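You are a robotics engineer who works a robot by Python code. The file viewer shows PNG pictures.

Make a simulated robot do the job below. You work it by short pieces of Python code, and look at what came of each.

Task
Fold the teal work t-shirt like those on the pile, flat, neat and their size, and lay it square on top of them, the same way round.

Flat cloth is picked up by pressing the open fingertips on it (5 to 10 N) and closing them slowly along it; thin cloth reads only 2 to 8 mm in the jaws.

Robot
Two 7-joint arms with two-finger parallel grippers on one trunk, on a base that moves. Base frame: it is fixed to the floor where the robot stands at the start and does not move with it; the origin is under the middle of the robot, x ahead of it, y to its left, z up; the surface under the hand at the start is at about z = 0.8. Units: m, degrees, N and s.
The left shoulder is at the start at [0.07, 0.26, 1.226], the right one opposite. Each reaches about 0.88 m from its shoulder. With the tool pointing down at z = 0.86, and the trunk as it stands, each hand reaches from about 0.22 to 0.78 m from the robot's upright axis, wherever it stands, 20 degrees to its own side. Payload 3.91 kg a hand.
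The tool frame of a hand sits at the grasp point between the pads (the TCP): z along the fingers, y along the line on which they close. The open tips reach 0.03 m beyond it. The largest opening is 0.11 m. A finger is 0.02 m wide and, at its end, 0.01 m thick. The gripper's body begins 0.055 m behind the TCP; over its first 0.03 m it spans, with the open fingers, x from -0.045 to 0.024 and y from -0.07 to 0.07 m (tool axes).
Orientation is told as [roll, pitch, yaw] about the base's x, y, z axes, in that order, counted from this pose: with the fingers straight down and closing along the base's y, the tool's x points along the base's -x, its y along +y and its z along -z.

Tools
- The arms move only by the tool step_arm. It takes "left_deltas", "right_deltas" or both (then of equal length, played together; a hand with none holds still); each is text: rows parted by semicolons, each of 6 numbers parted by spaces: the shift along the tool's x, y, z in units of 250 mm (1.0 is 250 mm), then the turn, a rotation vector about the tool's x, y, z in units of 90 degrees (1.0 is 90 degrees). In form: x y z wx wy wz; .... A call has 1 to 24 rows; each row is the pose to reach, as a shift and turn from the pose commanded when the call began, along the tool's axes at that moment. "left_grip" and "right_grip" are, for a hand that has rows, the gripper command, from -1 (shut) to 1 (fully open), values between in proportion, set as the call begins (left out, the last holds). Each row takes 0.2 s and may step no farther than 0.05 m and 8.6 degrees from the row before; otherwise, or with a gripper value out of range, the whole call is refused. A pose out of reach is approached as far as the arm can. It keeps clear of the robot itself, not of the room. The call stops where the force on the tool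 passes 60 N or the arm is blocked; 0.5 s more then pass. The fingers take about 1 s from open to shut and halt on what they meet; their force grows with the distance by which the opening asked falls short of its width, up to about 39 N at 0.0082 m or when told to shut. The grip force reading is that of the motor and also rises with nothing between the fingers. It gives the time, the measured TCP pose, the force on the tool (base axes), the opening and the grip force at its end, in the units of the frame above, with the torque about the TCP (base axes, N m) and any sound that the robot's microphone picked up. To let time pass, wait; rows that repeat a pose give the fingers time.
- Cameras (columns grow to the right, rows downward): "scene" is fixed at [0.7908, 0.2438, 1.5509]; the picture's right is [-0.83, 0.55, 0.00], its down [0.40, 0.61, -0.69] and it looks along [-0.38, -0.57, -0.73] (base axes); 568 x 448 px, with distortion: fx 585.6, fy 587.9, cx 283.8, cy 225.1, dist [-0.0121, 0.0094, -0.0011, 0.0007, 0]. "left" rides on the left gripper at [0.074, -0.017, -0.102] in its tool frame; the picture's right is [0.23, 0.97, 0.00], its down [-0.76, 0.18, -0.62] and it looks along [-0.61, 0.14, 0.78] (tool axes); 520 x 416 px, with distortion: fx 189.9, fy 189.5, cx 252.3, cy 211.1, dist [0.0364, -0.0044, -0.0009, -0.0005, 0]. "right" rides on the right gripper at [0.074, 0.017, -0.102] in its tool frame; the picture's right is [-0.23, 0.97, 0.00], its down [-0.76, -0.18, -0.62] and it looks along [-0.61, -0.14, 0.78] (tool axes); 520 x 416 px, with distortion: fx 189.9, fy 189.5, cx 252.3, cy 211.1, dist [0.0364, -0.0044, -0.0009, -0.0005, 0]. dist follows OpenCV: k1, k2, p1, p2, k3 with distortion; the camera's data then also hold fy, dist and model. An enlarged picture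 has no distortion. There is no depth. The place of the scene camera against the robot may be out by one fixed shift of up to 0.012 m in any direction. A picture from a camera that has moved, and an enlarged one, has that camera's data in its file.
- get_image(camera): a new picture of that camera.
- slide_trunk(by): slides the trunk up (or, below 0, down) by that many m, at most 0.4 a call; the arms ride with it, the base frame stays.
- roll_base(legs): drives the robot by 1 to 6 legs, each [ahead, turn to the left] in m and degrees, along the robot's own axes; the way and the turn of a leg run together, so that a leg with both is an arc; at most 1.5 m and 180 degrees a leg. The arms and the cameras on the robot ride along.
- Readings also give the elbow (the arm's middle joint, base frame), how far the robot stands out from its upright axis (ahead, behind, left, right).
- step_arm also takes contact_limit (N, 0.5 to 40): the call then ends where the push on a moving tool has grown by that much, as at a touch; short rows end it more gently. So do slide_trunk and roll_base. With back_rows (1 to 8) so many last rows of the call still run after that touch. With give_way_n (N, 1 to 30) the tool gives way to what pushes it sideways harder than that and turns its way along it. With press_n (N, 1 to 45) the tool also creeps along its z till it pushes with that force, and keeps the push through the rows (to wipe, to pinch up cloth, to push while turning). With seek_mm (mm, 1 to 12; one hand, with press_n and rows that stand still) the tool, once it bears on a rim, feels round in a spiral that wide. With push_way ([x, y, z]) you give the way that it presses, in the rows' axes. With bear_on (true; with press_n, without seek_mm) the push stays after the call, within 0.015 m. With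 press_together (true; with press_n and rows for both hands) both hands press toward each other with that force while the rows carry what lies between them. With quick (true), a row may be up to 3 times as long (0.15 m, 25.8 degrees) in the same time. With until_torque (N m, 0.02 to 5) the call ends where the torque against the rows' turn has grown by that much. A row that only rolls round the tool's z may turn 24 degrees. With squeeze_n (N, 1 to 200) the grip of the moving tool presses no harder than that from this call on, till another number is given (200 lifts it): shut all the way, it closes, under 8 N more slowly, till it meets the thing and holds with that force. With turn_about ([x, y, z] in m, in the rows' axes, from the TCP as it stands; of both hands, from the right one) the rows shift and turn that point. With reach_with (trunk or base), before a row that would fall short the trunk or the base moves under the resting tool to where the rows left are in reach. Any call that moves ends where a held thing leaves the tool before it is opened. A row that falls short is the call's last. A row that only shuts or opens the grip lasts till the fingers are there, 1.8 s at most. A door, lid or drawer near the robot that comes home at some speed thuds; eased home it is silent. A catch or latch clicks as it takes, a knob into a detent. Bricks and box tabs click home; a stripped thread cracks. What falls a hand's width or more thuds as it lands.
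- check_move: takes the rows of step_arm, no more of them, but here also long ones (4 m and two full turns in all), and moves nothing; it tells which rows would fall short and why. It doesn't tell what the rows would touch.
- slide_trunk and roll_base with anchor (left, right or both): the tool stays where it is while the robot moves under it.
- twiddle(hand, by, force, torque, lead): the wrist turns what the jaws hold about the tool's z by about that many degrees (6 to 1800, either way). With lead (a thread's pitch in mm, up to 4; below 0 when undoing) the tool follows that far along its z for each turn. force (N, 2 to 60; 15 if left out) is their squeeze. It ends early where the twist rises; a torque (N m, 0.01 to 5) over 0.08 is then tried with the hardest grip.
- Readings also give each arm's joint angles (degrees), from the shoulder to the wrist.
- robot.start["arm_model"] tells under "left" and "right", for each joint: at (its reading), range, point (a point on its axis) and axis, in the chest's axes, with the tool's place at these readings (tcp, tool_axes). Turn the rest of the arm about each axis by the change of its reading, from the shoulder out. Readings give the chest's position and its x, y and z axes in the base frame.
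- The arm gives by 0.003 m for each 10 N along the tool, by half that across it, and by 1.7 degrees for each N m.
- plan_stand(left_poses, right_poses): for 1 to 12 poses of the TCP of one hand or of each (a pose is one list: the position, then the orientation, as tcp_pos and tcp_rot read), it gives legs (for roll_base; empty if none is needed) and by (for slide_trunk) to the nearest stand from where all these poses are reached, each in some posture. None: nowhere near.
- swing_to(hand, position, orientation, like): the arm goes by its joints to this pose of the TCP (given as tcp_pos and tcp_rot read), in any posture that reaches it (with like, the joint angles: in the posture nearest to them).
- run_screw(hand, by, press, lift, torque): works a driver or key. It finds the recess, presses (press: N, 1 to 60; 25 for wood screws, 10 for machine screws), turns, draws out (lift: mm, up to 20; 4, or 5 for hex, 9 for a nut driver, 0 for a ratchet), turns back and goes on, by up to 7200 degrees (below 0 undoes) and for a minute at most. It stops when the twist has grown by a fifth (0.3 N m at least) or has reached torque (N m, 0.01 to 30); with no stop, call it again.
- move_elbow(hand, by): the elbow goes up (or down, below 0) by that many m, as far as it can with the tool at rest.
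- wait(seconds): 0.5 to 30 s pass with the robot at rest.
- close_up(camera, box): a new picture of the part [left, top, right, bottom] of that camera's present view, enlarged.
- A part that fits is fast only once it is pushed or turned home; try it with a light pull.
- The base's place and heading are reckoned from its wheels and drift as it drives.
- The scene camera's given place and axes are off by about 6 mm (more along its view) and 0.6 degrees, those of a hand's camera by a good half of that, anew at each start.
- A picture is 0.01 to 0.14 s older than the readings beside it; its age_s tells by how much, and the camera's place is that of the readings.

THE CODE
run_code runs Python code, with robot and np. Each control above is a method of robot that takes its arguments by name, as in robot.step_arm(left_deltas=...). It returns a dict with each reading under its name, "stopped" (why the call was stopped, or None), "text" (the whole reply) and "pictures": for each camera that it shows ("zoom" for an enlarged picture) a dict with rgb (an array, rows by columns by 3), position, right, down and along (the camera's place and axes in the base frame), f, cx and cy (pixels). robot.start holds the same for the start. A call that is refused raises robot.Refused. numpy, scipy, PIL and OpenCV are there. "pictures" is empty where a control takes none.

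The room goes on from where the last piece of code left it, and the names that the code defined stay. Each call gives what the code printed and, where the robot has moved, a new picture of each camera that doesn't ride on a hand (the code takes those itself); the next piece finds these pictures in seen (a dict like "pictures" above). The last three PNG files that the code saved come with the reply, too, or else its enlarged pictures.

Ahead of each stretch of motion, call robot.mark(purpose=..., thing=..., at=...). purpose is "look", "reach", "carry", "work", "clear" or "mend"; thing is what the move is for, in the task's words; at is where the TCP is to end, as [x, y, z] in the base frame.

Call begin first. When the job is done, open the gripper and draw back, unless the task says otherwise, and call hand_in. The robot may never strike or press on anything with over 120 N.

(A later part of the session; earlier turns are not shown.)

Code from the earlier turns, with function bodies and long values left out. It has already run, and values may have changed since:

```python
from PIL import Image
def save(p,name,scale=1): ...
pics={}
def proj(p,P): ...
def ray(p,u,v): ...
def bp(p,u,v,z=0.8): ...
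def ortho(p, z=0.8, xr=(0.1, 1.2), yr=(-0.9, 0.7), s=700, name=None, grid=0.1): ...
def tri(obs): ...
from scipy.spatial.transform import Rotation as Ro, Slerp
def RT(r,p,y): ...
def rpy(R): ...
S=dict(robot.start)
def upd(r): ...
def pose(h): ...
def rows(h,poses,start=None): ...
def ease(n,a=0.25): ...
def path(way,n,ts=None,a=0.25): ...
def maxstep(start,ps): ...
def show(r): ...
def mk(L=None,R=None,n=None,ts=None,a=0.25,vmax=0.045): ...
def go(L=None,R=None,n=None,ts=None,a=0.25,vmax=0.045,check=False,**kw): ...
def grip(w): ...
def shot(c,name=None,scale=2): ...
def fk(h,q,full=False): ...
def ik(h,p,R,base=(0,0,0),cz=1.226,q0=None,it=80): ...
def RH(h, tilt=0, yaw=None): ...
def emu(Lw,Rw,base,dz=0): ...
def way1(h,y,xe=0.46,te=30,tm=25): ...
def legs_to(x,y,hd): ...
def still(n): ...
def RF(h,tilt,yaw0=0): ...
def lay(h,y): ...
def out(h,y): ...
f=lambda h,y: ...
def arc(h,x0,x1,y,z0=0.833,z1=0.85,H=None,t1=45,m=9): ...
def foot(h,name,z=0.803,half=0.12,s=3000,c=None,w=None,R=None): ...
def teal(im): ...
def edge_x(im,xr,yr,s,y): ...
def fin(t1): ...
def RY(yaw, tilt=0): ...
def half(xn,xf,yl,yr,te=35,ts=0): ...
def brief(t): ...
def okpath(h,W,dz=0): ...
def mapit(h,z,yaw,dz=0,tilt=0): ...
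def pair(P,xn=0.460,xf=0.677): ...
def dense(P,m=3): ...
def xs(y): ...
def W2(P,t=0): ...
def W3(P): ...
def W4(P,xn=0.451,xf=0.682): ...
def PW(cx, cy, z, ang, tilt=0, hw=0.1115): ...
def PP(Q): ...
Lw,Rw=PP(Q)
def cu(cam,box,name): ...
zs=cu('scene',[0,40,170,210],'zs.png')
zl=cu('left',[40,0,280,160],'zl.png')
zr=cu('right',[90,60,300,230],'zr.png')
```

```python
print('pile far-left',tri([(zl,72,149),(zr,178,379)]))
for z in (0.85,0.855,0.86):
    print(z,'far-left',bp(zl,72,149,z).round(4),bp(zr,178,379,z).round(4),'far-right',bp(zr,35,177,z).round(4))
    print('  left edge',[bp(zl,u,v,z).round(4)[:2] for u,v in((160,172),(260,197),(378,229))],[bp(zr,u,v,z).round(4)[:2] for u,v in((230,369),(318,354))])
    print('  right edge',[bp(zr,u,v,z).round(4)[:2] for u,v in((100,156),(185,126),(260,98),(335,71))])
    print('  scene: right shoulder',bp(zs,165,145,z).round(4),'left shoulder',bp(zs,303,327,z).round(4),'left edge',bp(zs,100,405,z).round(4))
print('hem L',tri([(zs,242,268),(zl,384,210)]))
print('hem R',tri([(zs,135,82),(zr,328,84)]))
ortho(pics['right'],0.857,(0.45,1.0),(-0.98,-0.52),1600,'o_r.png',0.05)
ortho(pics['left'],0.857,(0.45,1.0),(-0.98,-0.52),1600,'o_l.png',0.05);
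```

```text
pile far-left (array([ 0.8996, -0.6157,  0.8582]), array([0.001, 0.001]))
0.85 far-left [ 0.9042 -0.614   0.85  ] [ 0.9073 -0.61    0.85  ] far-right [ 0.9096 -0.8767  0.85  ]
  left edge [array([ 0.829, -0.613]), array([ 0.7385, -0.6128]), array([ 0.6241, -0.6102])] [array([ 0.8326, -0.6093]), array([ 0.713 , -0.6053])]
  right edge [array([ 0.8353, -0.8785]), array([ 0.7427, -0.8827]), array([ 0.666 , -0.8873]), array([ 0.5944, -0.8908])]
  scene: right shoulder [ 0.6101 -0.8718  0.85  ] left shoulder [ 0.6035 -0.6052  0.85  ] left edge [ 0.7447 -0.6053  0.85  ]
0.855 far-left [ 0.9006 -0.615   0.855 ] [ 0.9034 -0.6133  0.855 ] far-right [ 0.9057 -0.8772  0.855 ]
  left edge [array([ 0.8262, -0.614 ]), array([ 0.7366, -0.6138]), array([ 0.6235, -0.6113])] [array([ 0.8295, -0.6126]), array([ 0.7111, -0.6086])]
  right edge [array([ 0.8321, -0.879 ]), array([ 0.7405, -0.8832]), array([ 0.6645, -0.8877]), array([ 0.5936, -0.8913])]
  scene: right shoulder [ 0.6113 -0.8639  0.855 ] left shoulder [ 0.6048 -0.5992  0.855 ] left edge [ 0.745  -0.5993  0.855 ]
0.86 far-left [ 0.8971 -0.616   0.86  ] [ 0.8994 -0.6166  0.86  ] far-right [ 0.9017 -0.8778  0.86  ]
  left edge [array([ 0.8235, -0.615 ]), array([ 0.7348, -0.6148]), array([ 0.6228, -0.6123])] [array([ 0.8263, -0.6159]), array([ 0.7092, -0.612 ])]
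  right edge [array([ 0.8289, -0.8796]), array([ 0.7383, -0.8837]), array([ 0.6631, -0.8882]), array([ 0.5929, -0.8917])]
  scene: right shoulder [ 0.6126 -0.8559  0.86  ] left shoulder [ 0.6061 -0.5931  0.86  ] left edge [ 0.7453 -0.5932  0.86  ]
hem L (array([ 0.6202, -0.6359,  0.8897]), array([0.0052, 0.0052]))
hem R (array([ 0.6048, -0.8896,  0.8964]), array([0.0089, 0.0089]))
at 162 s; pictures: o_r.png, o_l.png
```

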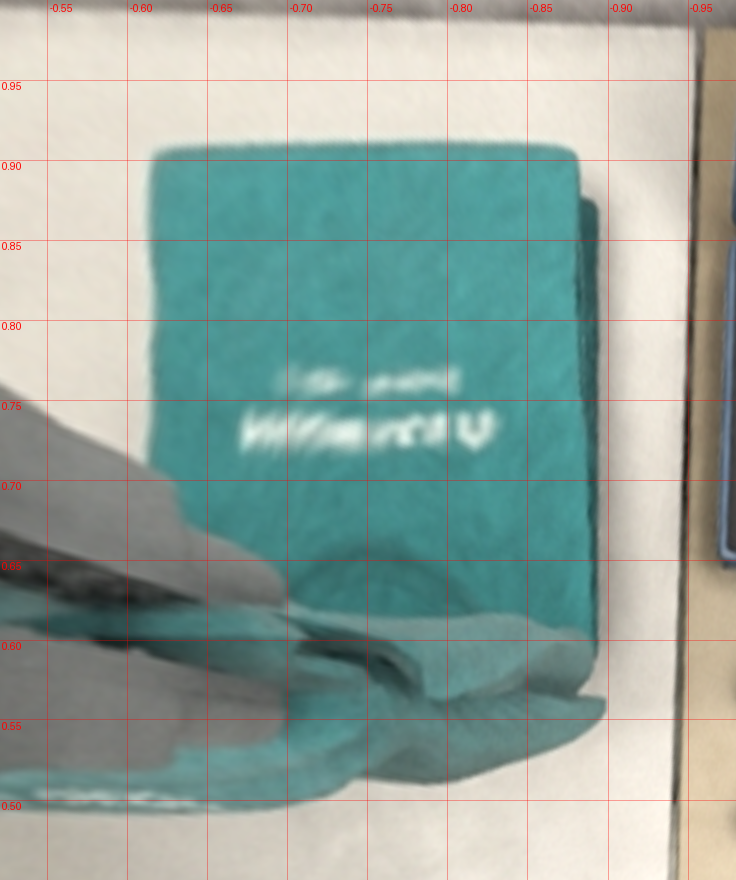

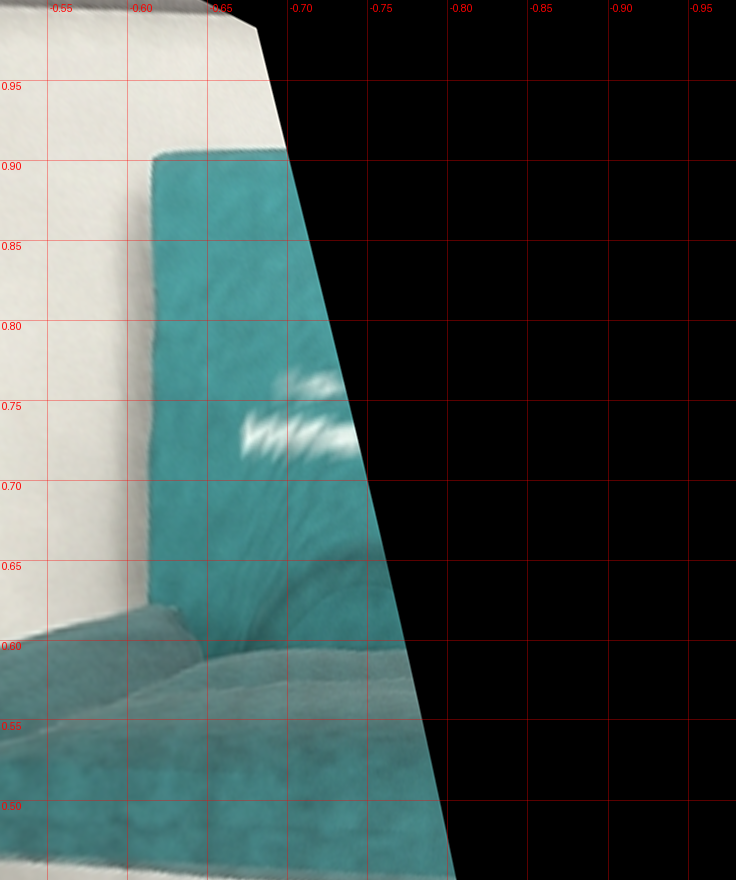

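```python
b=S['robot x, y, heading']
for z in (0.92,0.93,0.94): print('left shoulder',z,bp(zs,355,248,z).round(4),' right shoulder',bp(zr,372,50,z).round(4))
for z in (0.89,0.9): print('hem L',bp(zl,384,210,z).round(4),bp(zl,410,198,z).round(4),bp(zs,270,276,z).round(4),'hem R',bp(zr,328,84,z).round(4),bp(zr,350,69,z).round(4),bp(zs,135,82,z).round(4))
for z in (1.19,1.2,1.21,1.22,1.23): print('top right corner',z,bp(zr,392,190,z).round(4))
for x,z in((0.52,1.23),(0.52,1.19),(0.53,1.19),(0.545,1.19),(0.59,1.175),(0.65,1.15)):
    Lw,Rw=PP([(x,-0.742,z,-90)]); print(x,z,brief(emu(Lw,Rw,b)))
for dz in(0,-0.04,-0.08,-0.12):
  for x,z,t in((0.87,0.915,0),(0.91,0.90,0),(0.93,0.90,10)):
    Lw,Rw=PP([(0.7,-0.746,1.1+dz,-90),(x,-0.746,z,-90,t)]); print(dz,x,z,t,brief(emu(Lw,Rw,b,dz)))
```

```text
left shoulder 0.92 [ 0.5632 -0.5762  0.92  ]  right shoulder [ 0.5544 -0.9026  0.92  ]
left shoulder 0.93 [ 0.5668 -0.5632  0.93  ]  right shoulder [ 0.5537 -0.9032  0.93  ]
left shoulder 0.94 [ 0.5704 -0.5502  0.94  ]  right shoulder [ 0.553  -0.9039  0.94  ]
hem L [ 0.6151 -0.6347  0.89  ] [ 0.5937 -0.649   0.89  ] [ 0.6125 -0.6186  0.89  ] hem R [ 0.597 -0.887  0.89 ] [ 0.5767 -0.8926  0.89  ] [ 0.6114 -0.9048  0.89  ]
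hem L [ 0.6139 -0.6364  0.9   ] [ 0.5929 -0.6503  0.9   ] [ 0.6152 -0.6056  0.9   ] hem R [ 0.5954 -0.888   0.9   ] [ 0.5756 -0.8935  0.9   ] [ 0.6141 -0.8874  0.9   ]
top right corner 1.19 [ 0.5396 -0.8865  1.19  ]
top right corner 1.2 [ 0.5386 -0.8896  1.2   ]
top right corner 1.21 [ 0.5377 -0.8927  1.21  ]
top right corner 1.22 [ 0.5368 -0.8958  1.22  ]
top right corner 1.23 [ 0.5358 -0.8989  1.23  ]
0.52 1.23 every row is in reach
0.52 1.19 every row is in reach
0.53 1.19 every row is in reach
0.545 1.19 every row is in reach
0.59 1.175 every row is in reach
0.65 1.15 every row is in reach
0 0.87 0.915 0 left : row 2 (row 2: joint 2, 3 at its end ; short by 0.014 m and 0.0 degrees; another posture of the arm reaches the last pose
0 0.91 0.9 0 left : row 2 (row 2: joint 3 at its end ; short by 0.066 m and 0.0 degrees; the last pose is in reach with the trunk moved by -0.0 | right : row 2 (row 2: joint 3 at its end ; short by 0.05 m and 0.0 degrees; another posture of the arm reaches the last pose
0 0.93 0.9 10 left : row 2 (row 2: joint 2, 3 at its end ; short by 0.048 m and 1.0 degrees; another posture of the arm reaches the last pose | right : row 2 (row 2: joint 3 at its end ; short by 0.02 m and 1.0 degrees; another posture of the arm reaches the last pose
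-0.04 0.87 0.915 0 left : row 2 (row 2: joint 3 at its end ; short by 0.011 m and 0.0 degrees; another posture of the arm reaches the last pose
-0.04 0.91 0.9 0 left : row 2 (row 2: joint 2, 3 at its end ; short by 0.061 m and 0.0 degrees; another posture of the arm reaches the last pose | right : row 2 (row 2: joint 3 at its end ; short by 0.048 m and 0.0 degrees; another posture of the arm reaches the last pose
-0.04 0.93 0.9 10 left : row 2 (row 2: joint 2, 3 at its end ; short by 0.043 m and 1.0 degrees; another posture of the arm reaches the last pose | right : row 2 (row 2: joint 3 at its end ; short by 0.013 m and 0.0 degrees; another posture of the arm reaches the last pose
-0.08 0.87 0.915 0 left : row 2 (row 2: joint 3 at its end ; short by 0.012 m and 0.0 degrees; another posture of the arm reaches the last pose
-0.08 0.91 0.9 0 left : row 2 (row 2: joint 2, 3 at its end ; short by 0.058 m and 0.0 degrees; another posture of the arm reaches the last pose | right : row 2 (row 2: joint 3 at its end ; short by 0.047 m and 0.0 degrees; another posture of the arm reaches the last pose
-0.08 0.93 0.9 10 left : row 2 (row 2: joint 2, 3 at its end ; short by 0.04 m and 2.0 degrees; another posture of the arm reaches the last pose | right : row 2 (row 2: joint 3 at its end ; short by 0.016 m and 1.0 degrees; another posture of the arm reaches the last pose
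-0.12 0.87 0.915 0 left : row 2 (row 2: joint 3 at its end ; short by 0.016 m and 0.0 degrees; another posture of the arm reaches the last pose | right : row 2 (row 2: joint 3 at its end ; short by 0.006 m and 0.0 degrees; another posture of the arm reaches the last pose
-0.12 0.91 0.9 0 left : row 2 (row 2: joint 3 at its end ; short by 0.058 m and 0.0 degrees; another posture of the arm reaches the last pose | right : row 2 (row 2: joint 3 at its end ; short by 0.049 m and 0.0 degrees; another posture of the arm reaches the last pose
-0.12 0.93 0.9 10 left : row 2 (row 2: joint 2, 3 at its end ; short by 0.042 m and 2.0 degrees; another posture of the arm reaches the last pose | right : row 2 (row 2: joint 3 at its end ; short by 0.02 m and 1.0 degrees; another posture of the arm reaches the last pose
at 162 s; pictures: scene
```

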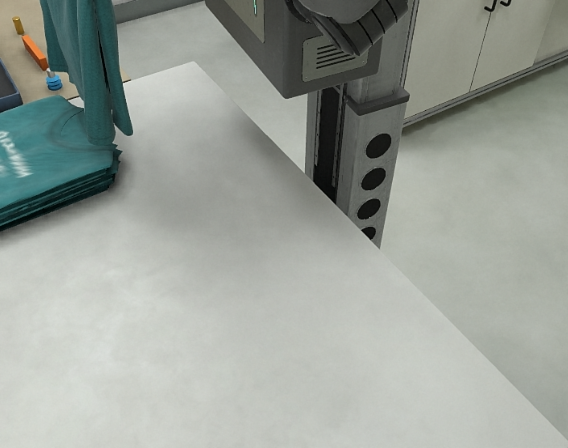

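```python
ps=pics['scene']
Rz=Ro.from_euler('z',-90.1+21.8,degrees=True).as_matrix(); c0=np.array([0.59975,-0.64235,1.244]); c1=np.array([0.54385,-0.74545,1.2302])
off=np.array([-0.006,0,0.011])
o=Rz@(ps['position']+off-c0)+c1
for nm,(u,v) in dict(bitR=(55,298),bit1=(245,278),bit2=(263,281),bit3=(290,280),hemL=(338,287),hemL2=(305,287),hemmid=(120,282),hemdip=(15,312),edgeTop=(303,0)).items():
    d=Rz@ray(ps,u/2,v/2)
    print(nm,[ (o+d*(x-o[0])/d[0]).round(3).tolist() for x in (0.55,0.57,0.59,0.61)])
o2=zs['position']+off
for nm,(u,v) in dict(colA=(357,243),colB=(342,251),colC=(308,222),hemA=(242,268),hemB=(280,277),hemC=(312,255)).items():
    d=ray(zs,u,v)
    print(nm,[ (o2+d*(y-o2[1])/d[1]).round(3).tolist() for y in (-0.60,-0.62,-0.65,-0.68)])
z2=cu('scene',[70,80,150,170],'zs2.png')
import os,glob
print(sorted(glob.glob('*.png'),key=os.path.getmtime)[-30:])
```

```text
bitR [[0.55, -0.869, 0.885], [0.57, -0.863, 0.9], [0.59, -0.856, 0.915], [0.61, -0.85, 0.93]]
bit1 [[0.55, -0.704, 0.88], [0.57, -0.701, 0.895], [0.59, -0.699, 0.91], [0.61, -0.696, 0.925]]
bit2 [[0.55, -0.689, 0.874], [0.57, -0.686, 0.889], [0.59, -0.684, 0.905], [0.61, -0.682, 0.92]]
bit3 [[0.55, -0.665, 0.871], [0.57, -0.663, 0.887], [0.59, -0.661, 0.902], [0.61, -0.66, 0.917]]
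hemL [[0.55, -0.623, 0.856], [0.57, -0.622, 0.872], [0.59, -0.621, 0.888], [0.61, -0.621, 0.903]]
hemL2 [[0.55, -0.653, 0.861], [0.57, -0.651, 0.877], [0.59, -0.65, 0.892], [0.61, -0.648, 0.908]]
hemmid [[0.55, -0.811, 0.893], [0.57, -0.806, 0.908], [0.59, -0.801, 0.923], [0.61, -0.796, 0.937]]
hemdip [[0.55, -0.906, 0.875], [0.57, -0.899, 0.89], [0.59, -0.892, 0.906], [0.61, -0.885, 0.921]]
edgeTop [[0.55, -0.611, 1.132], [0.57, -0.61, 1.141], [0.59, -0.61, 1.151], [0.61, -0.609, 1.16]]
colA [[0.548, -0.6, 0.916], [0.543, -0.62, 0.901], [0.534, -0.65, 0.878], [0.526, -0.68, 0.855]]
colB [[0.56, -0.6, 0.914], [0.554, -0.62, 0.899], [0.546, -0.65, 0.876], [0.538, -0.68, 0.853]]
colC [[0.577, -0.6, 0.945], [0.572, -0.62, 0.931], [0.565, -0.65, 0.909], [0.557, -0.68, 0.887]]
hemA [[0.626, -0.6, 0.929], [0.622, -0.62, 0.914], [0.617, -0.65, 0.891], [0.611, -0.68, 0.869]]
hemB [[0.604, -0.6, 0.912], [0.6, -0.62, 0.896], [0.594, -0.65, 0.873], [0.587, -0.68, 0.85]]
hemC [[0.58, -0.6, 0.92], [0.575, -0.62, 0.904], [0.568, -0.65, 0.881], [0.561, -0.68, 0.859]]
['o_scene.png', 'oa.png', 'o_r2.png', 'ob.png', 'o_left.png', 'o_right.png', 'z0.png', 't0.png', 't1.png', 't2.png', 't3.png', 'fl.png', 'fr.png', 'm.png', 'l0.png', 'r0.png', 'zb.png', 'zc.png', 'za.png', 'right.png', 'left.png', 's.png', 'l.png', 'r.png', 'zs.png', 'zl.png', 'zr.png', 'o_r.png', 'o_l.png', 'zs2.png']
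at 162 s; pictures: zs2.png
```

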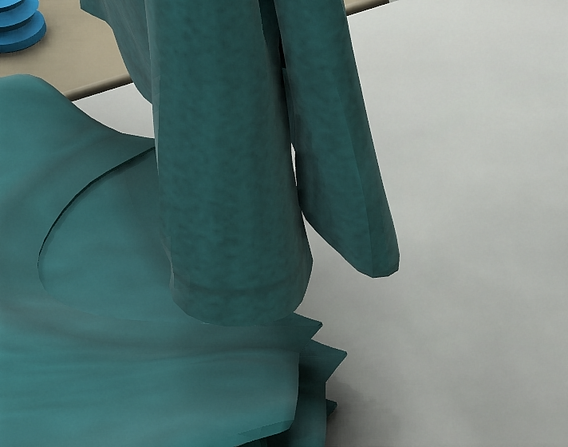

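```python
robot.mark(purpose='carry',thing='teal work t-shirt',at=[0.522,-0.627,1.183])
Lw,Rw=PP([(0.529,-0.740,1.213,-90),(0.522,-0.738,1.183,-90)])
r=go(L=Lw,R=Rw,n=7,a=0.35)
zs=cu('scene',[0,40,170,210],'zs.png')
zl=cu('left',[40,0,280,160],'zl.png')
zr=cu('right',[90,60,300,230],'zr.png')
```

```text
t 164.3 stopped None base [0.1963, -0.5513, -8.1] chest [0.1989, -0.5537, 1.2049] out [0.42, 0.28, 0.32, 0.54]
left [0.5221, -0.627, 1.1826] [0.1, -0.3, 89.2] F [-0.3, -0.9, -0.6] open 0.0078 g 26.1 q [140.2, -0.6, -95.1, 113.5, -60.3, 43.0, -49.1] elb [0.542, -0.375, 1.494]
right [0.5225, -0.8495, 1.1832] [0.1, 0.4, 89.1] F [0.2, 0.8, -0.6] open 0.0077 g 22.9 q [149.6, 37.5, -114.7, 133.0, -68.7, 43.0, 85.9] elb [0.371, -1.051, 1.472]
["left joints allow a turn about the tool's z of: [130.0, -220.0]", "right joints allow a turn about the tool's z of: [80.0, -250.0]"]
at 165 s; pictures: scene, zs.png, zl.png, zr.png
```

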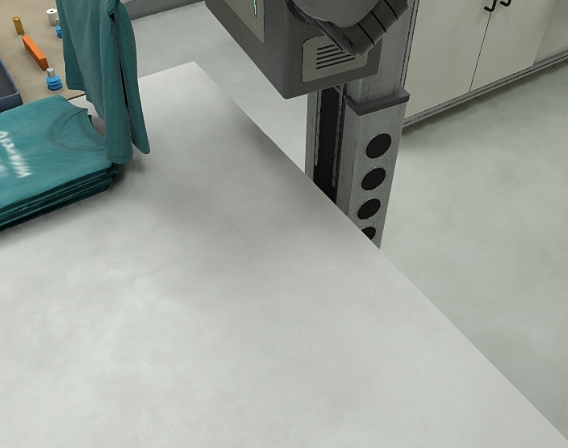

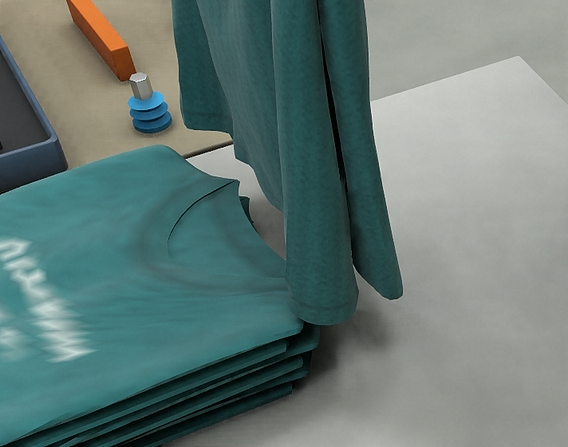

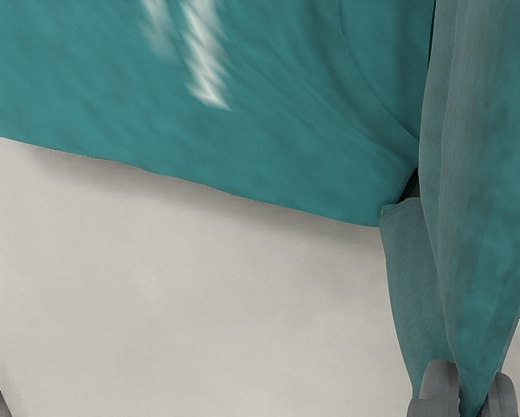

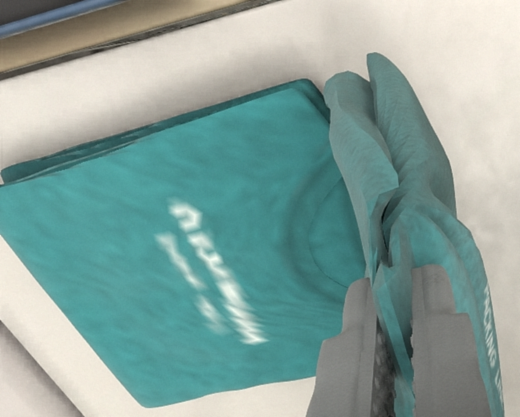

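```python
robot.mark(purpose='carry',thing='teal work t-shirt',at=[0.553,-0.626,1.163])
Lw,Rw=PP([(0.538,-0.738,1.176,-90),(0.553,-0.737,1.163,-90)])
r=go(L=Lw,R=Rw,n=5,a=0.35)
zs=cu('scene',[0,40,170,210],'zs.png')
zl=cu('left',[40,0,280,160],'zl.png')
zr=cu('right',[90,60,300,230],'zr.png')
```

```text
t 166.6 stopped None base [0.1963, -0.5513, -8.1] chest [0.1988, -0.5536, 1.2049] out [0.45, 0.28, 0.32, 0.54]
left [0.5527, -0.6248, 1.1639] [0.4, 0.2, 89.3] F [-0.2, -0.7, -0.9] open 0.0078 g 26.3 q [137.3, -0.1, -99.2, 111.6, -60.5, 40.3, -53.7] elb [0.558, -0.374, 1.48]
right [0.5529, -0.8483, 1.1626] [0.1, -0.2, 89.4] F [0.2, 1.0, -0.6] open 0.0077 g 23.0 q [144.5, 35.8, -116.4, 128.9, -68.5, 38.4, 82.7] elb [0.399, -1.046, 1.46]
["left joints allow a turn about the tool's z of: [120.0, -230.0]", "right joints allow a turn about the tool's z of: [90.0, -250.0]"]
at 167 s; pictures: scene, zs.png, zl.png, zr.png
```

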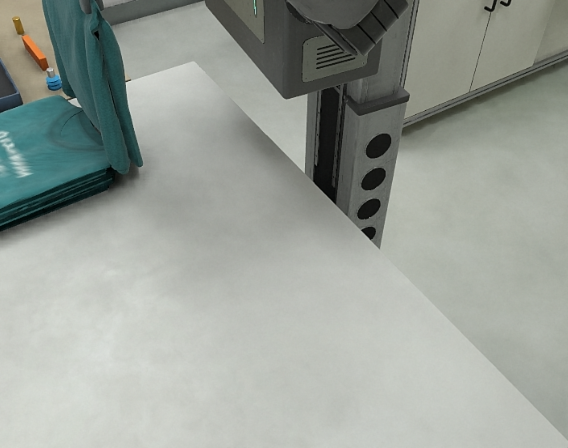

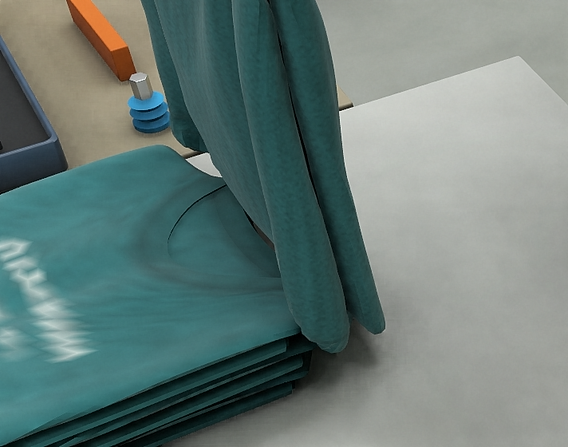

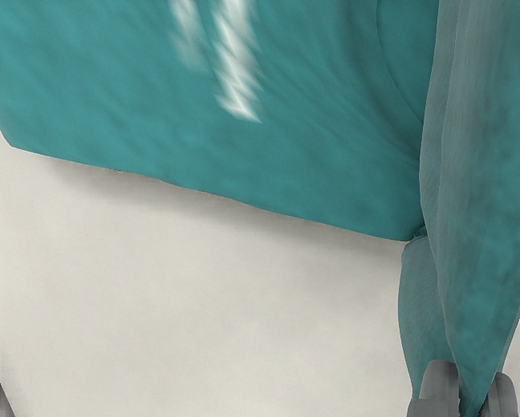

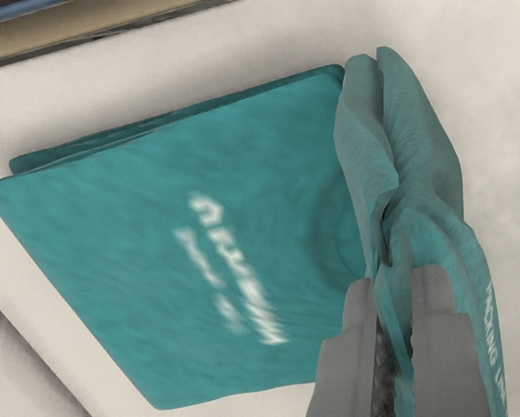

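```python
robot.mark(purpose='carry',thing='teal work t-shirt',at=[0.616,-0.634,1.164])
r=upd(robot.roll_base(legs=[[0.064,0]])); show(r)
zs=cu('scene',[0,40,170,210],'zs.png')
zl=cu('left',[40,0,280,160],'zl.png')
zr=cu('right',[90,60,300,230],'zr.png')
```

```text
t 168.7 stopped None base [0.2641, -0.5607, -8.3] chest [0.2599, -0.5624, 1.2049] out [0.45, 0.28, 0.32, 0.54]
left [0.6145, -0.6343, 1.164] [0.3, 0.2, 89.3] F [-0.5, -0.3, -0.5] open 0.0078 g 25.8 q [137.3, -0.1, -99.2, 111.5, -60.5, 40.2, -53.8] elb [0.621, -0.383, 1.479]
right [0.6141, -0.8573, 1.1632] [0.0, -0.2, 89.4] F [-0.4, 0.5, -1.0] open 0.0077 g 22.8 q [144.5, 35.8, -116.4, 128.9, -68.6, 38.5, 82.7] elb [0.462, -1.055, 1.46]
at 170 s; pictures: scene, zs.png, zl.png, zr.png
```

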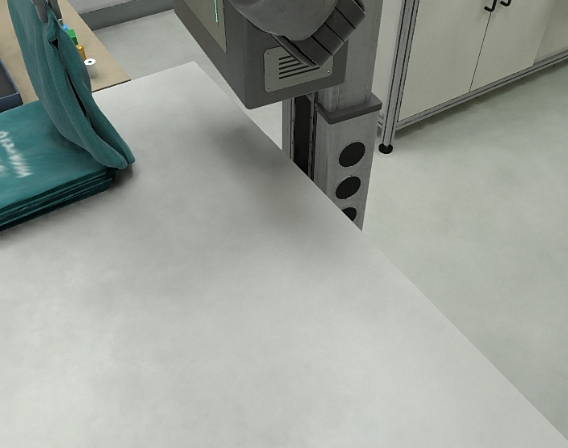

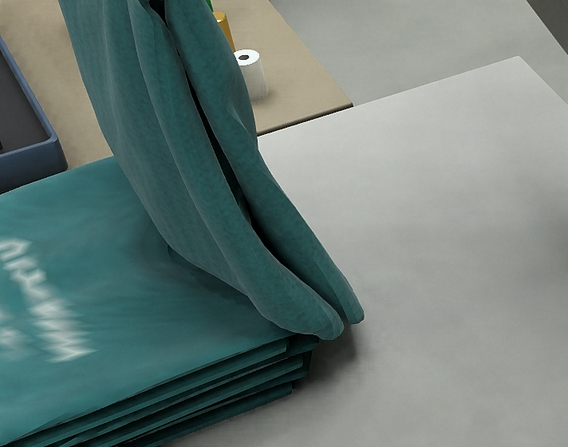

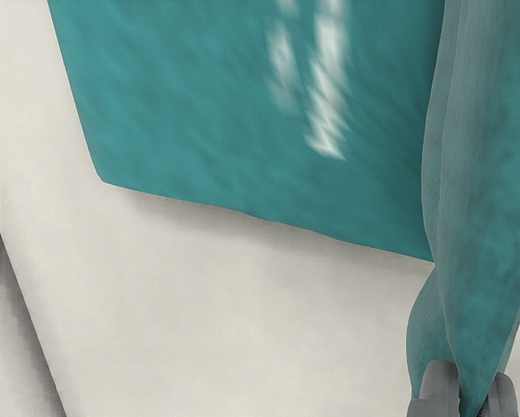

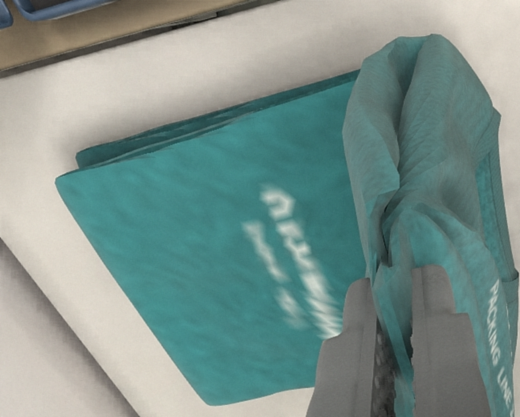

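```python
o2=zs['position']+off
for nm,(u,v) in dict(colA=(363,320),hemB=(335,338),pileSh=(303,327)).items():
    d=ray(zs,u,v)
    print(nm,[ (o2+d*(z-o2[2])/d[2]).round(3).tolist() for z in (0.84,0.85,0.86,0.87)])
for nm,(u,v) in dict(hemR=(400,38),hemR2=(363,64),shR=(438,34),tip=(499,112),pileR=(355,71),pileFR=(56,180),pileFL=(208,404)).items():
    print(nm,[bp(zr,u,v,z).round(3).tolist() for z in (0.85,0.86,0.88)])
print(tri([(zl,103,181),(zr,208,404)]))
shot('right','r.png'); 
for f in ('o_scene.png','oa.png','ob.png','o_left.png','o_right.png','o_r2.png'): print(f,Image.open(f).size)
Image.open('o_scene.png').save('v1.png'); Image.open('ob.png').save('v2.png')
```

```text
colA [[0.553, -0.614, 0.84], [0.556, -0.602, 0.85], [0.56, -0.59, 0.86], [0.563, -0.578, 0.87]]
hemB [[0.578, -0.607, 0.84], [0.58, -0.595, 0.85], [0.583, -0.583, 0.86], [0.586, -0.572, 0.87]]
pileSh [[0.592, -0.631, 0.84], [0.595, -0.619, 0.85], [0.597, -0.606, 0.86], [0.6, -0.594, 0.87]]
hemR [[0.602, -0.904, 0.85], [0.602, -0.904, 0.86], [0.602, -0.906, 0.88]]
hemR2 [[0.632, -0.895, 0.85], [0.632, -0.896, 0.86], [0.63, -0.898, 0.88]]
shR [[0.575, -0.9, 0.85], [0.576, -0.9, 0.86], [0.577, -0.902, 0.88]]
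tip [[0.538, -0.839, 0.85], [0.54, -0.841, 0.86], [0.543, -0.846, 0.88]]
pileR [[0.639, -0.892, 0.85], [0.638, -0.893, 0.86], [0.636, -0.895, 0.88]]
pileFR [[0.909, -0.878, 0.85], [0.901, -0.879, 0.86], [0.886, -0.881, 0.88]]
pileFL [[0.909, -0.611, 0.85], [0.901, -0.619, 0.86], [0.886, -0.634, 0.88]]
(array([ 0.9039, -0.6145,  0.8541]), array([0.0016, 0.0016]))
o_scene.png (1045, 825)
oa.png (1066, 716)
ob.png (848, 721)
o_left.png (848, 721)
o_right.png (848, 721)
o_r2.png (1000, 800)
at 171 s; pictures: r.png, v1.png, v2.png
```

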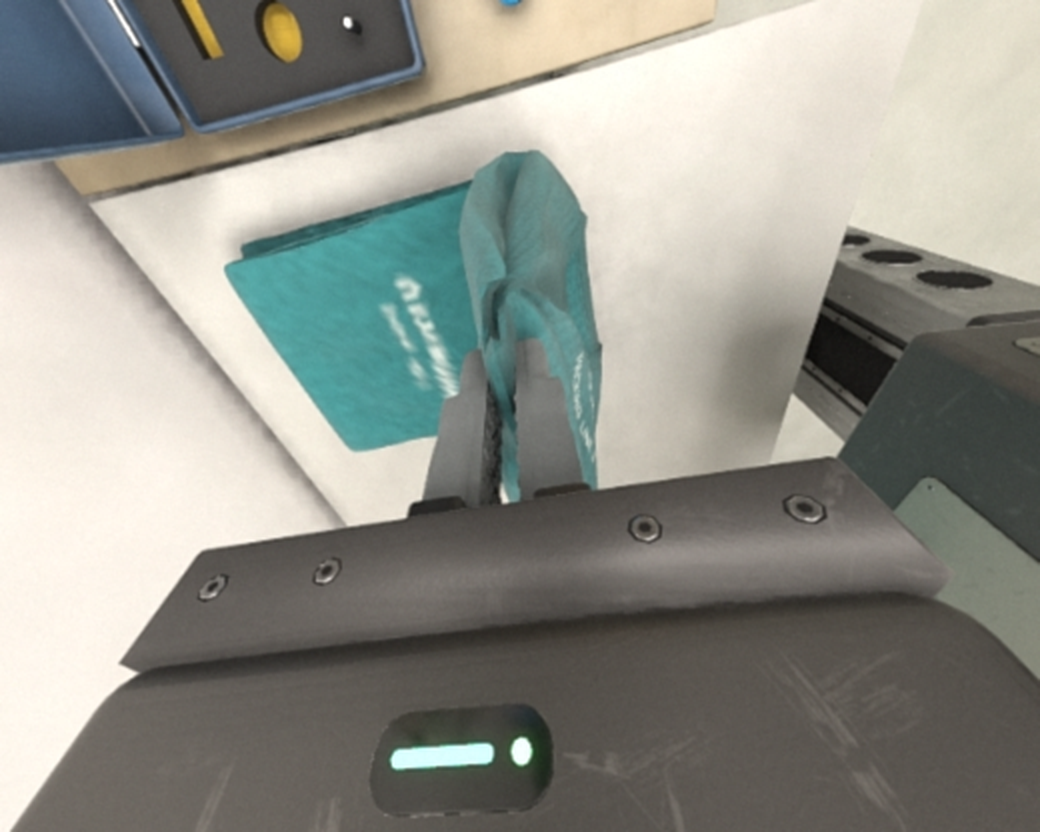

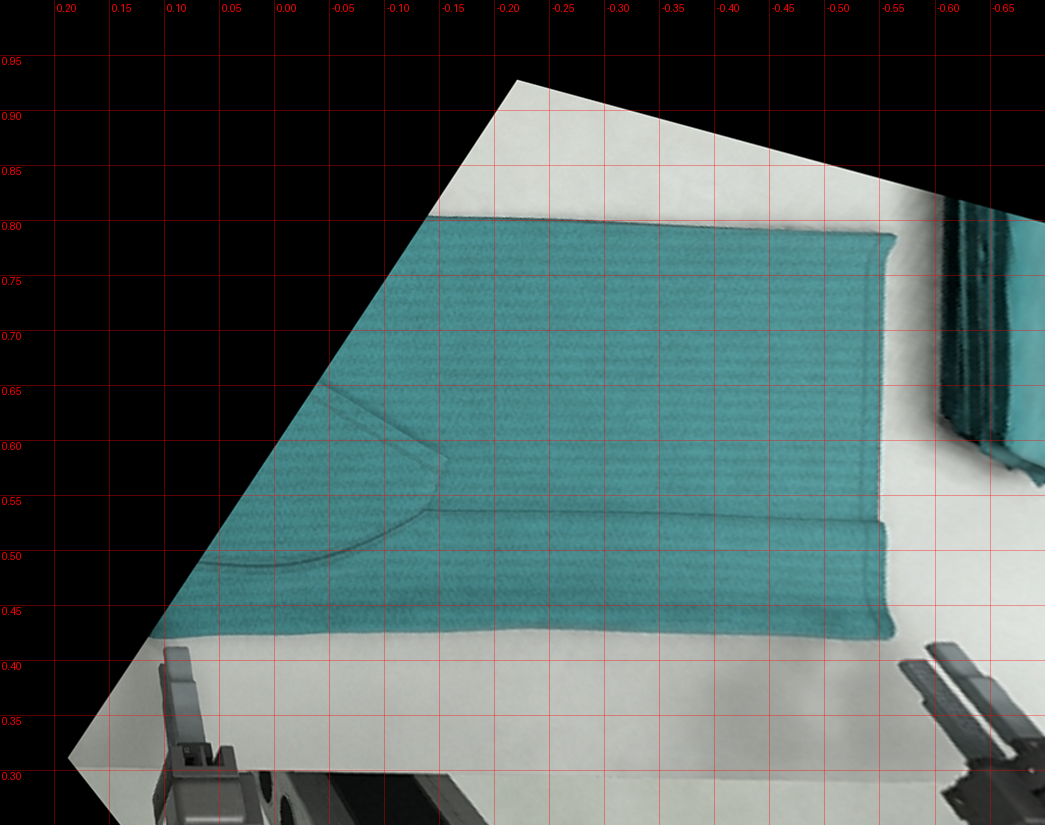

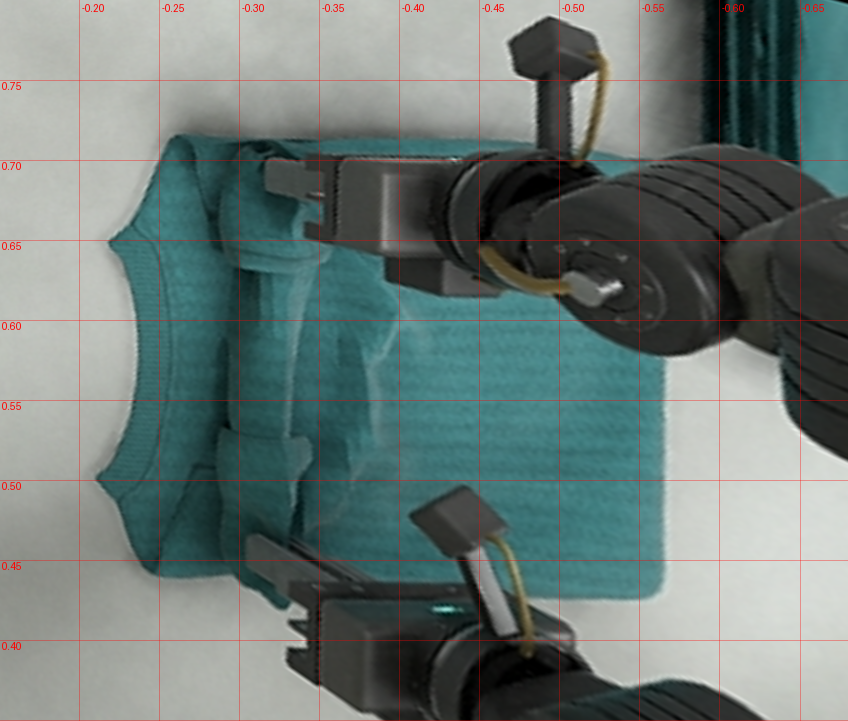

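```python
robot.mark(purpose='carry',thing='teal work t-shirt',at=[0.74,-0.63,1.065])
Lw,Rw=PP([(0.675,-0.743,1.122,-90),(0.74,-0.742,1.065,-90)])
go(L=Lw,R=Rw,n=10,a=0.35,check=True)
r=go(L=Lw,R=Rw,n=10,a=0.35)
zs=cu('scene',[0,40,170,210],'zs.png')
shot('left','l.png');shot('right','r.png');
```

```text
10 [[0.024, 0.117], [0.024, 0.072]] every row is in reach
t 173.9 stopped None base [0.2639, -0.5607, -8.3] chest [0.2615, -0.5624, 1.2052] out [0.58, 0.28, 0.32, 0.48]
left [0.7411, -0.6305, 1.0641] [0.0, -0.1, 89.4] F [-0.5, -0.4, -0.4] open 0.0078 g 25.9 q [124.4, -2.2, -116.0, 96.3, -59.0, 31.2, -73.2] elb [0.677, -0.402, 1.407]
right [0.7411, -0.8534, 1.0644] [0.1, -0.2, 89.4] F [0.0, 0.8, -0.3] open 0.0077 g 22.6 q [126.1, 25.6, -124.1, 106.1, -64.7, 26.4, 69.1] elb [0.565, -1.011, 1.399]
["left joints allow a turn about the tool's z of: [110.0, -250.0]", "right joints allow a turn about the tool's z of: [100.0, -240.0]"]
at 174 s; pictures: scene, zs.png, l.png, r.png
```

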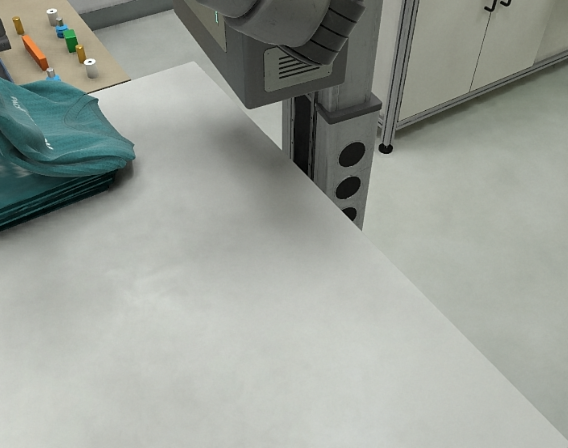

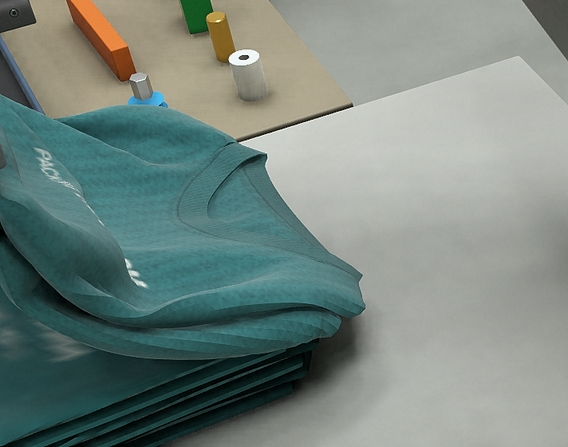

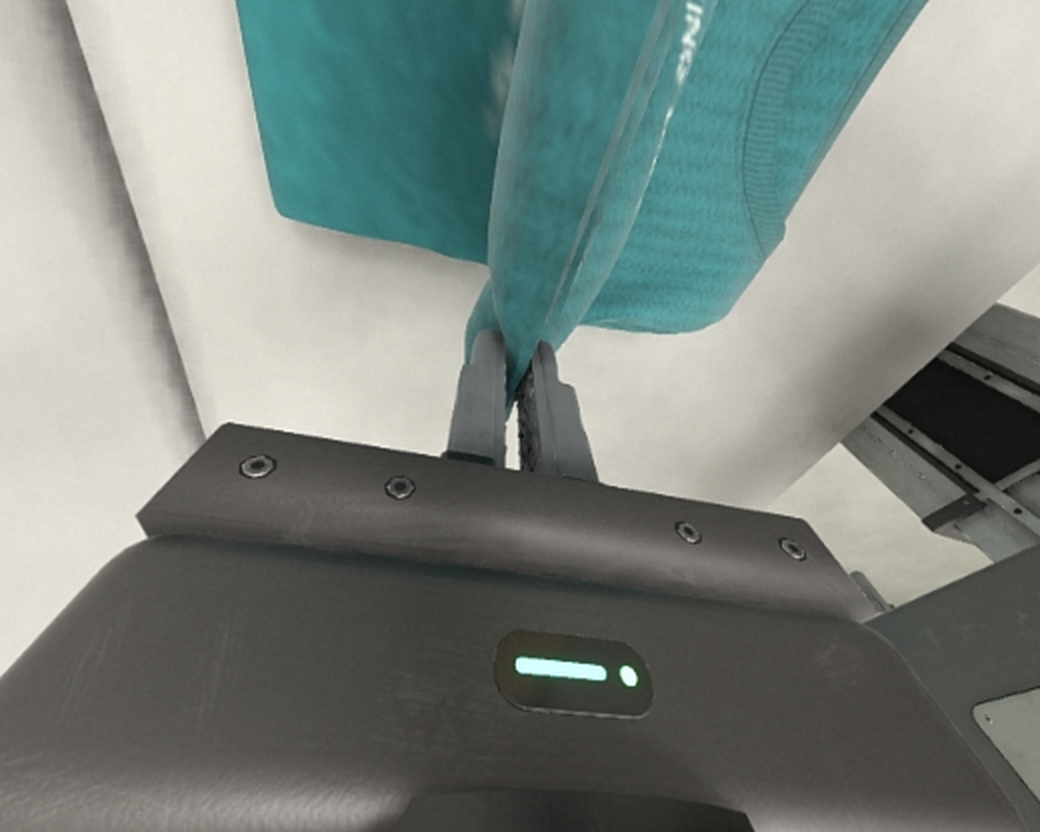

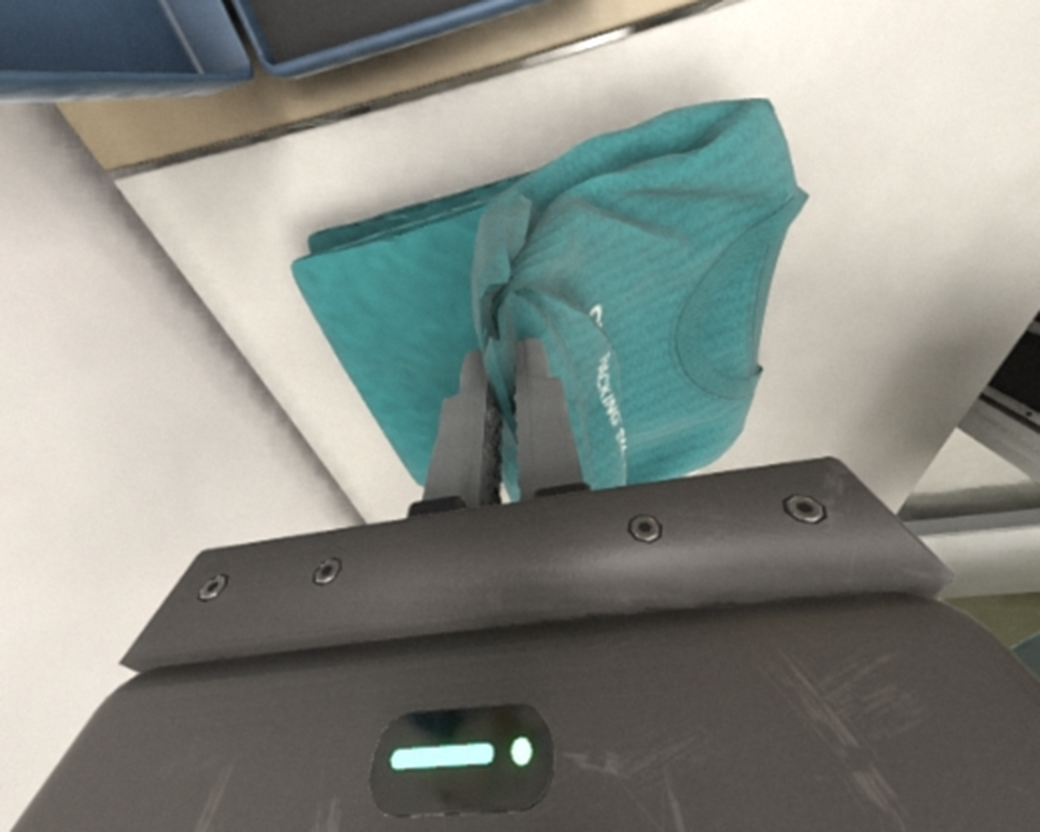

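```python
pr,pl=pics['right'],pics['left']
print('tipR',tri([(pr,808/2,195/2),(zs,267,155)]),'tipL',tri([(pr,762/2,368/2),(pl,784/2,234/2)]),tri([(pr,762/2,368/2),(zs,362,274)]))
print('shL',tri([(pl,725/2,316/2),(pr,738/2,440/2)]),tri([(pl,725/2,316/2),(zs,364,310)]))
print('scoop',tri([(pr,676/2,325/2),(zs,180,205)]))
ortho(pr,0.865,(0.48,0.98),(-0.98,-0.52),1700,'o_r.png',0.05)
ortho(pl,0.865,(0.48,0.98),(-0.98,-0.52),1700,'o_l.png',0.05);
```

```text
tipR (array([ 0.5363, -0.8287,  0.8465]), array([0.0103, 0.0103])) tipL (array([ 0.5281, -0.6792,  0.8396]), array([0.002, 0.002])) (array([ 0.5287, -0.6709,  0.8274]), array([0.0089, 0.0089]))
shL (array([ 0.5569, -0.6202,  0.8732]), array([0.0017, 0.0017])) (array([ 0.5503, -0.6121,  0.8448]), array([0.0088, 0.0088]))
scoop (array([ 0.6252, -0.7629,  0.8697]), array([0.0062, 0.0062]))
at 174 s; pictures: o_r.png, o_l.png
```

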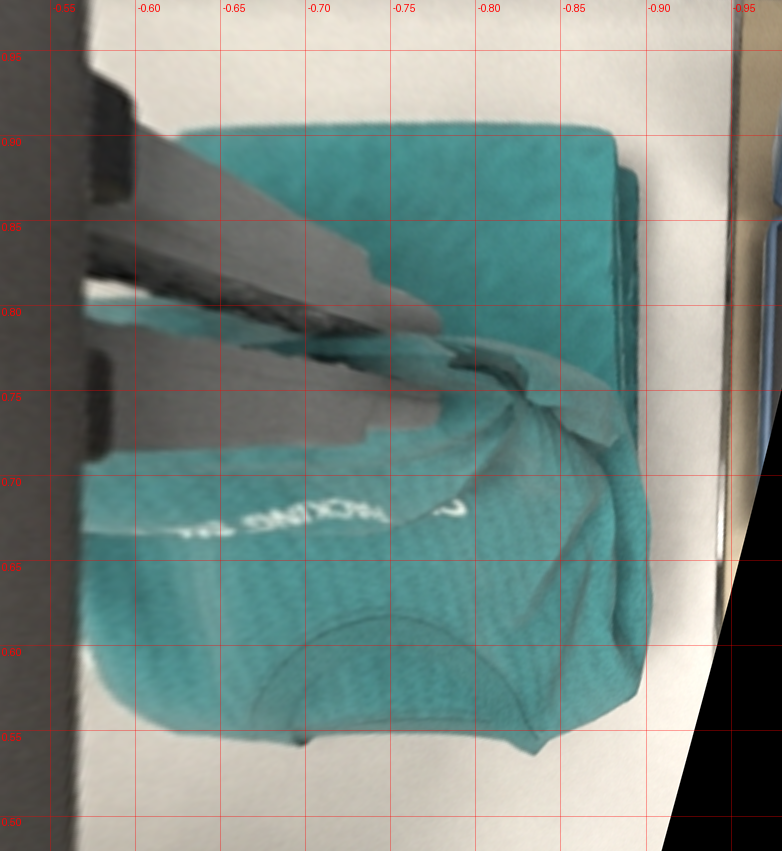

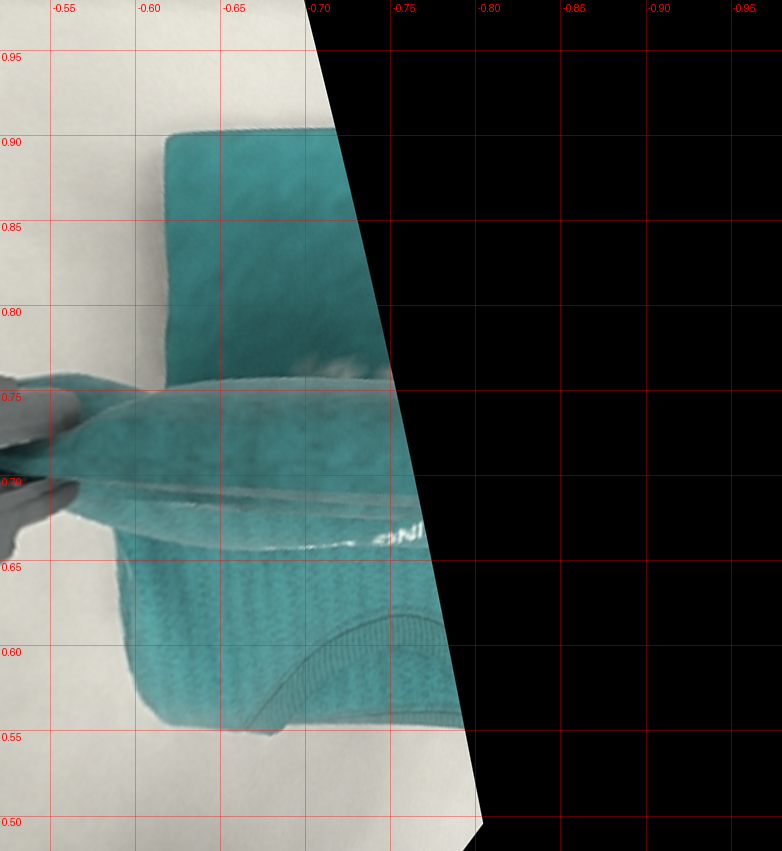

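```python
robot.mark(purpose='carry',thing='teal work t-shirt',at=[0.815,-0.632,1.02])
Lw,Rw=PP([(0.78,-0.743,1.05,-90),(0.815,-0.744,1.02,-90)])
r=go(L=Lw,R=Rw,n=8,a=0.35)
zs=cu('scene',[0,40,170,210],'zs.png')
pl=shot('left');pr=shot('right','r.png')
ortho(pr,0.87,(0.48,0.98),(-0.98,-0.52),1700,'o_r.png',0.05);
```

```text
t 176.1 stopped None base [0.2638, -0.5607, -8.3] chest [0.2613, -0.5623, 1.2041] out [0.65, 0.28, 0.32, 0.44]
left [0.8146, -0.6323, 1.0197] [0.0, -0.1, 89.4] F [-0.5, -0.9, -0.3] open 0.0078 g 25.8 q [117.8, -5.8, -124.9, 79.9, -57.0, 33.5, -85.5] elb [0.694, -0.426, 1.363]
right [0.8144, -0.8561, 1.0194] [-0.2, 0.0, 89.0] F [-0.3, 1.1, -0.4] open 0.0077 g 22.8 q [116.7, 19.0, -125.7, 86.7, -64.9, 26.4, 58.4] elb [0.611, -0.976, 1.353]
["left joints allow a turn about the tool's z of: [100.0, -270.0]", "right joints allow a turn about the tool's z of: [120.0, -240.0]"]
at 176 s; pictures: scene, zs.png, r.png, o_r.png
```

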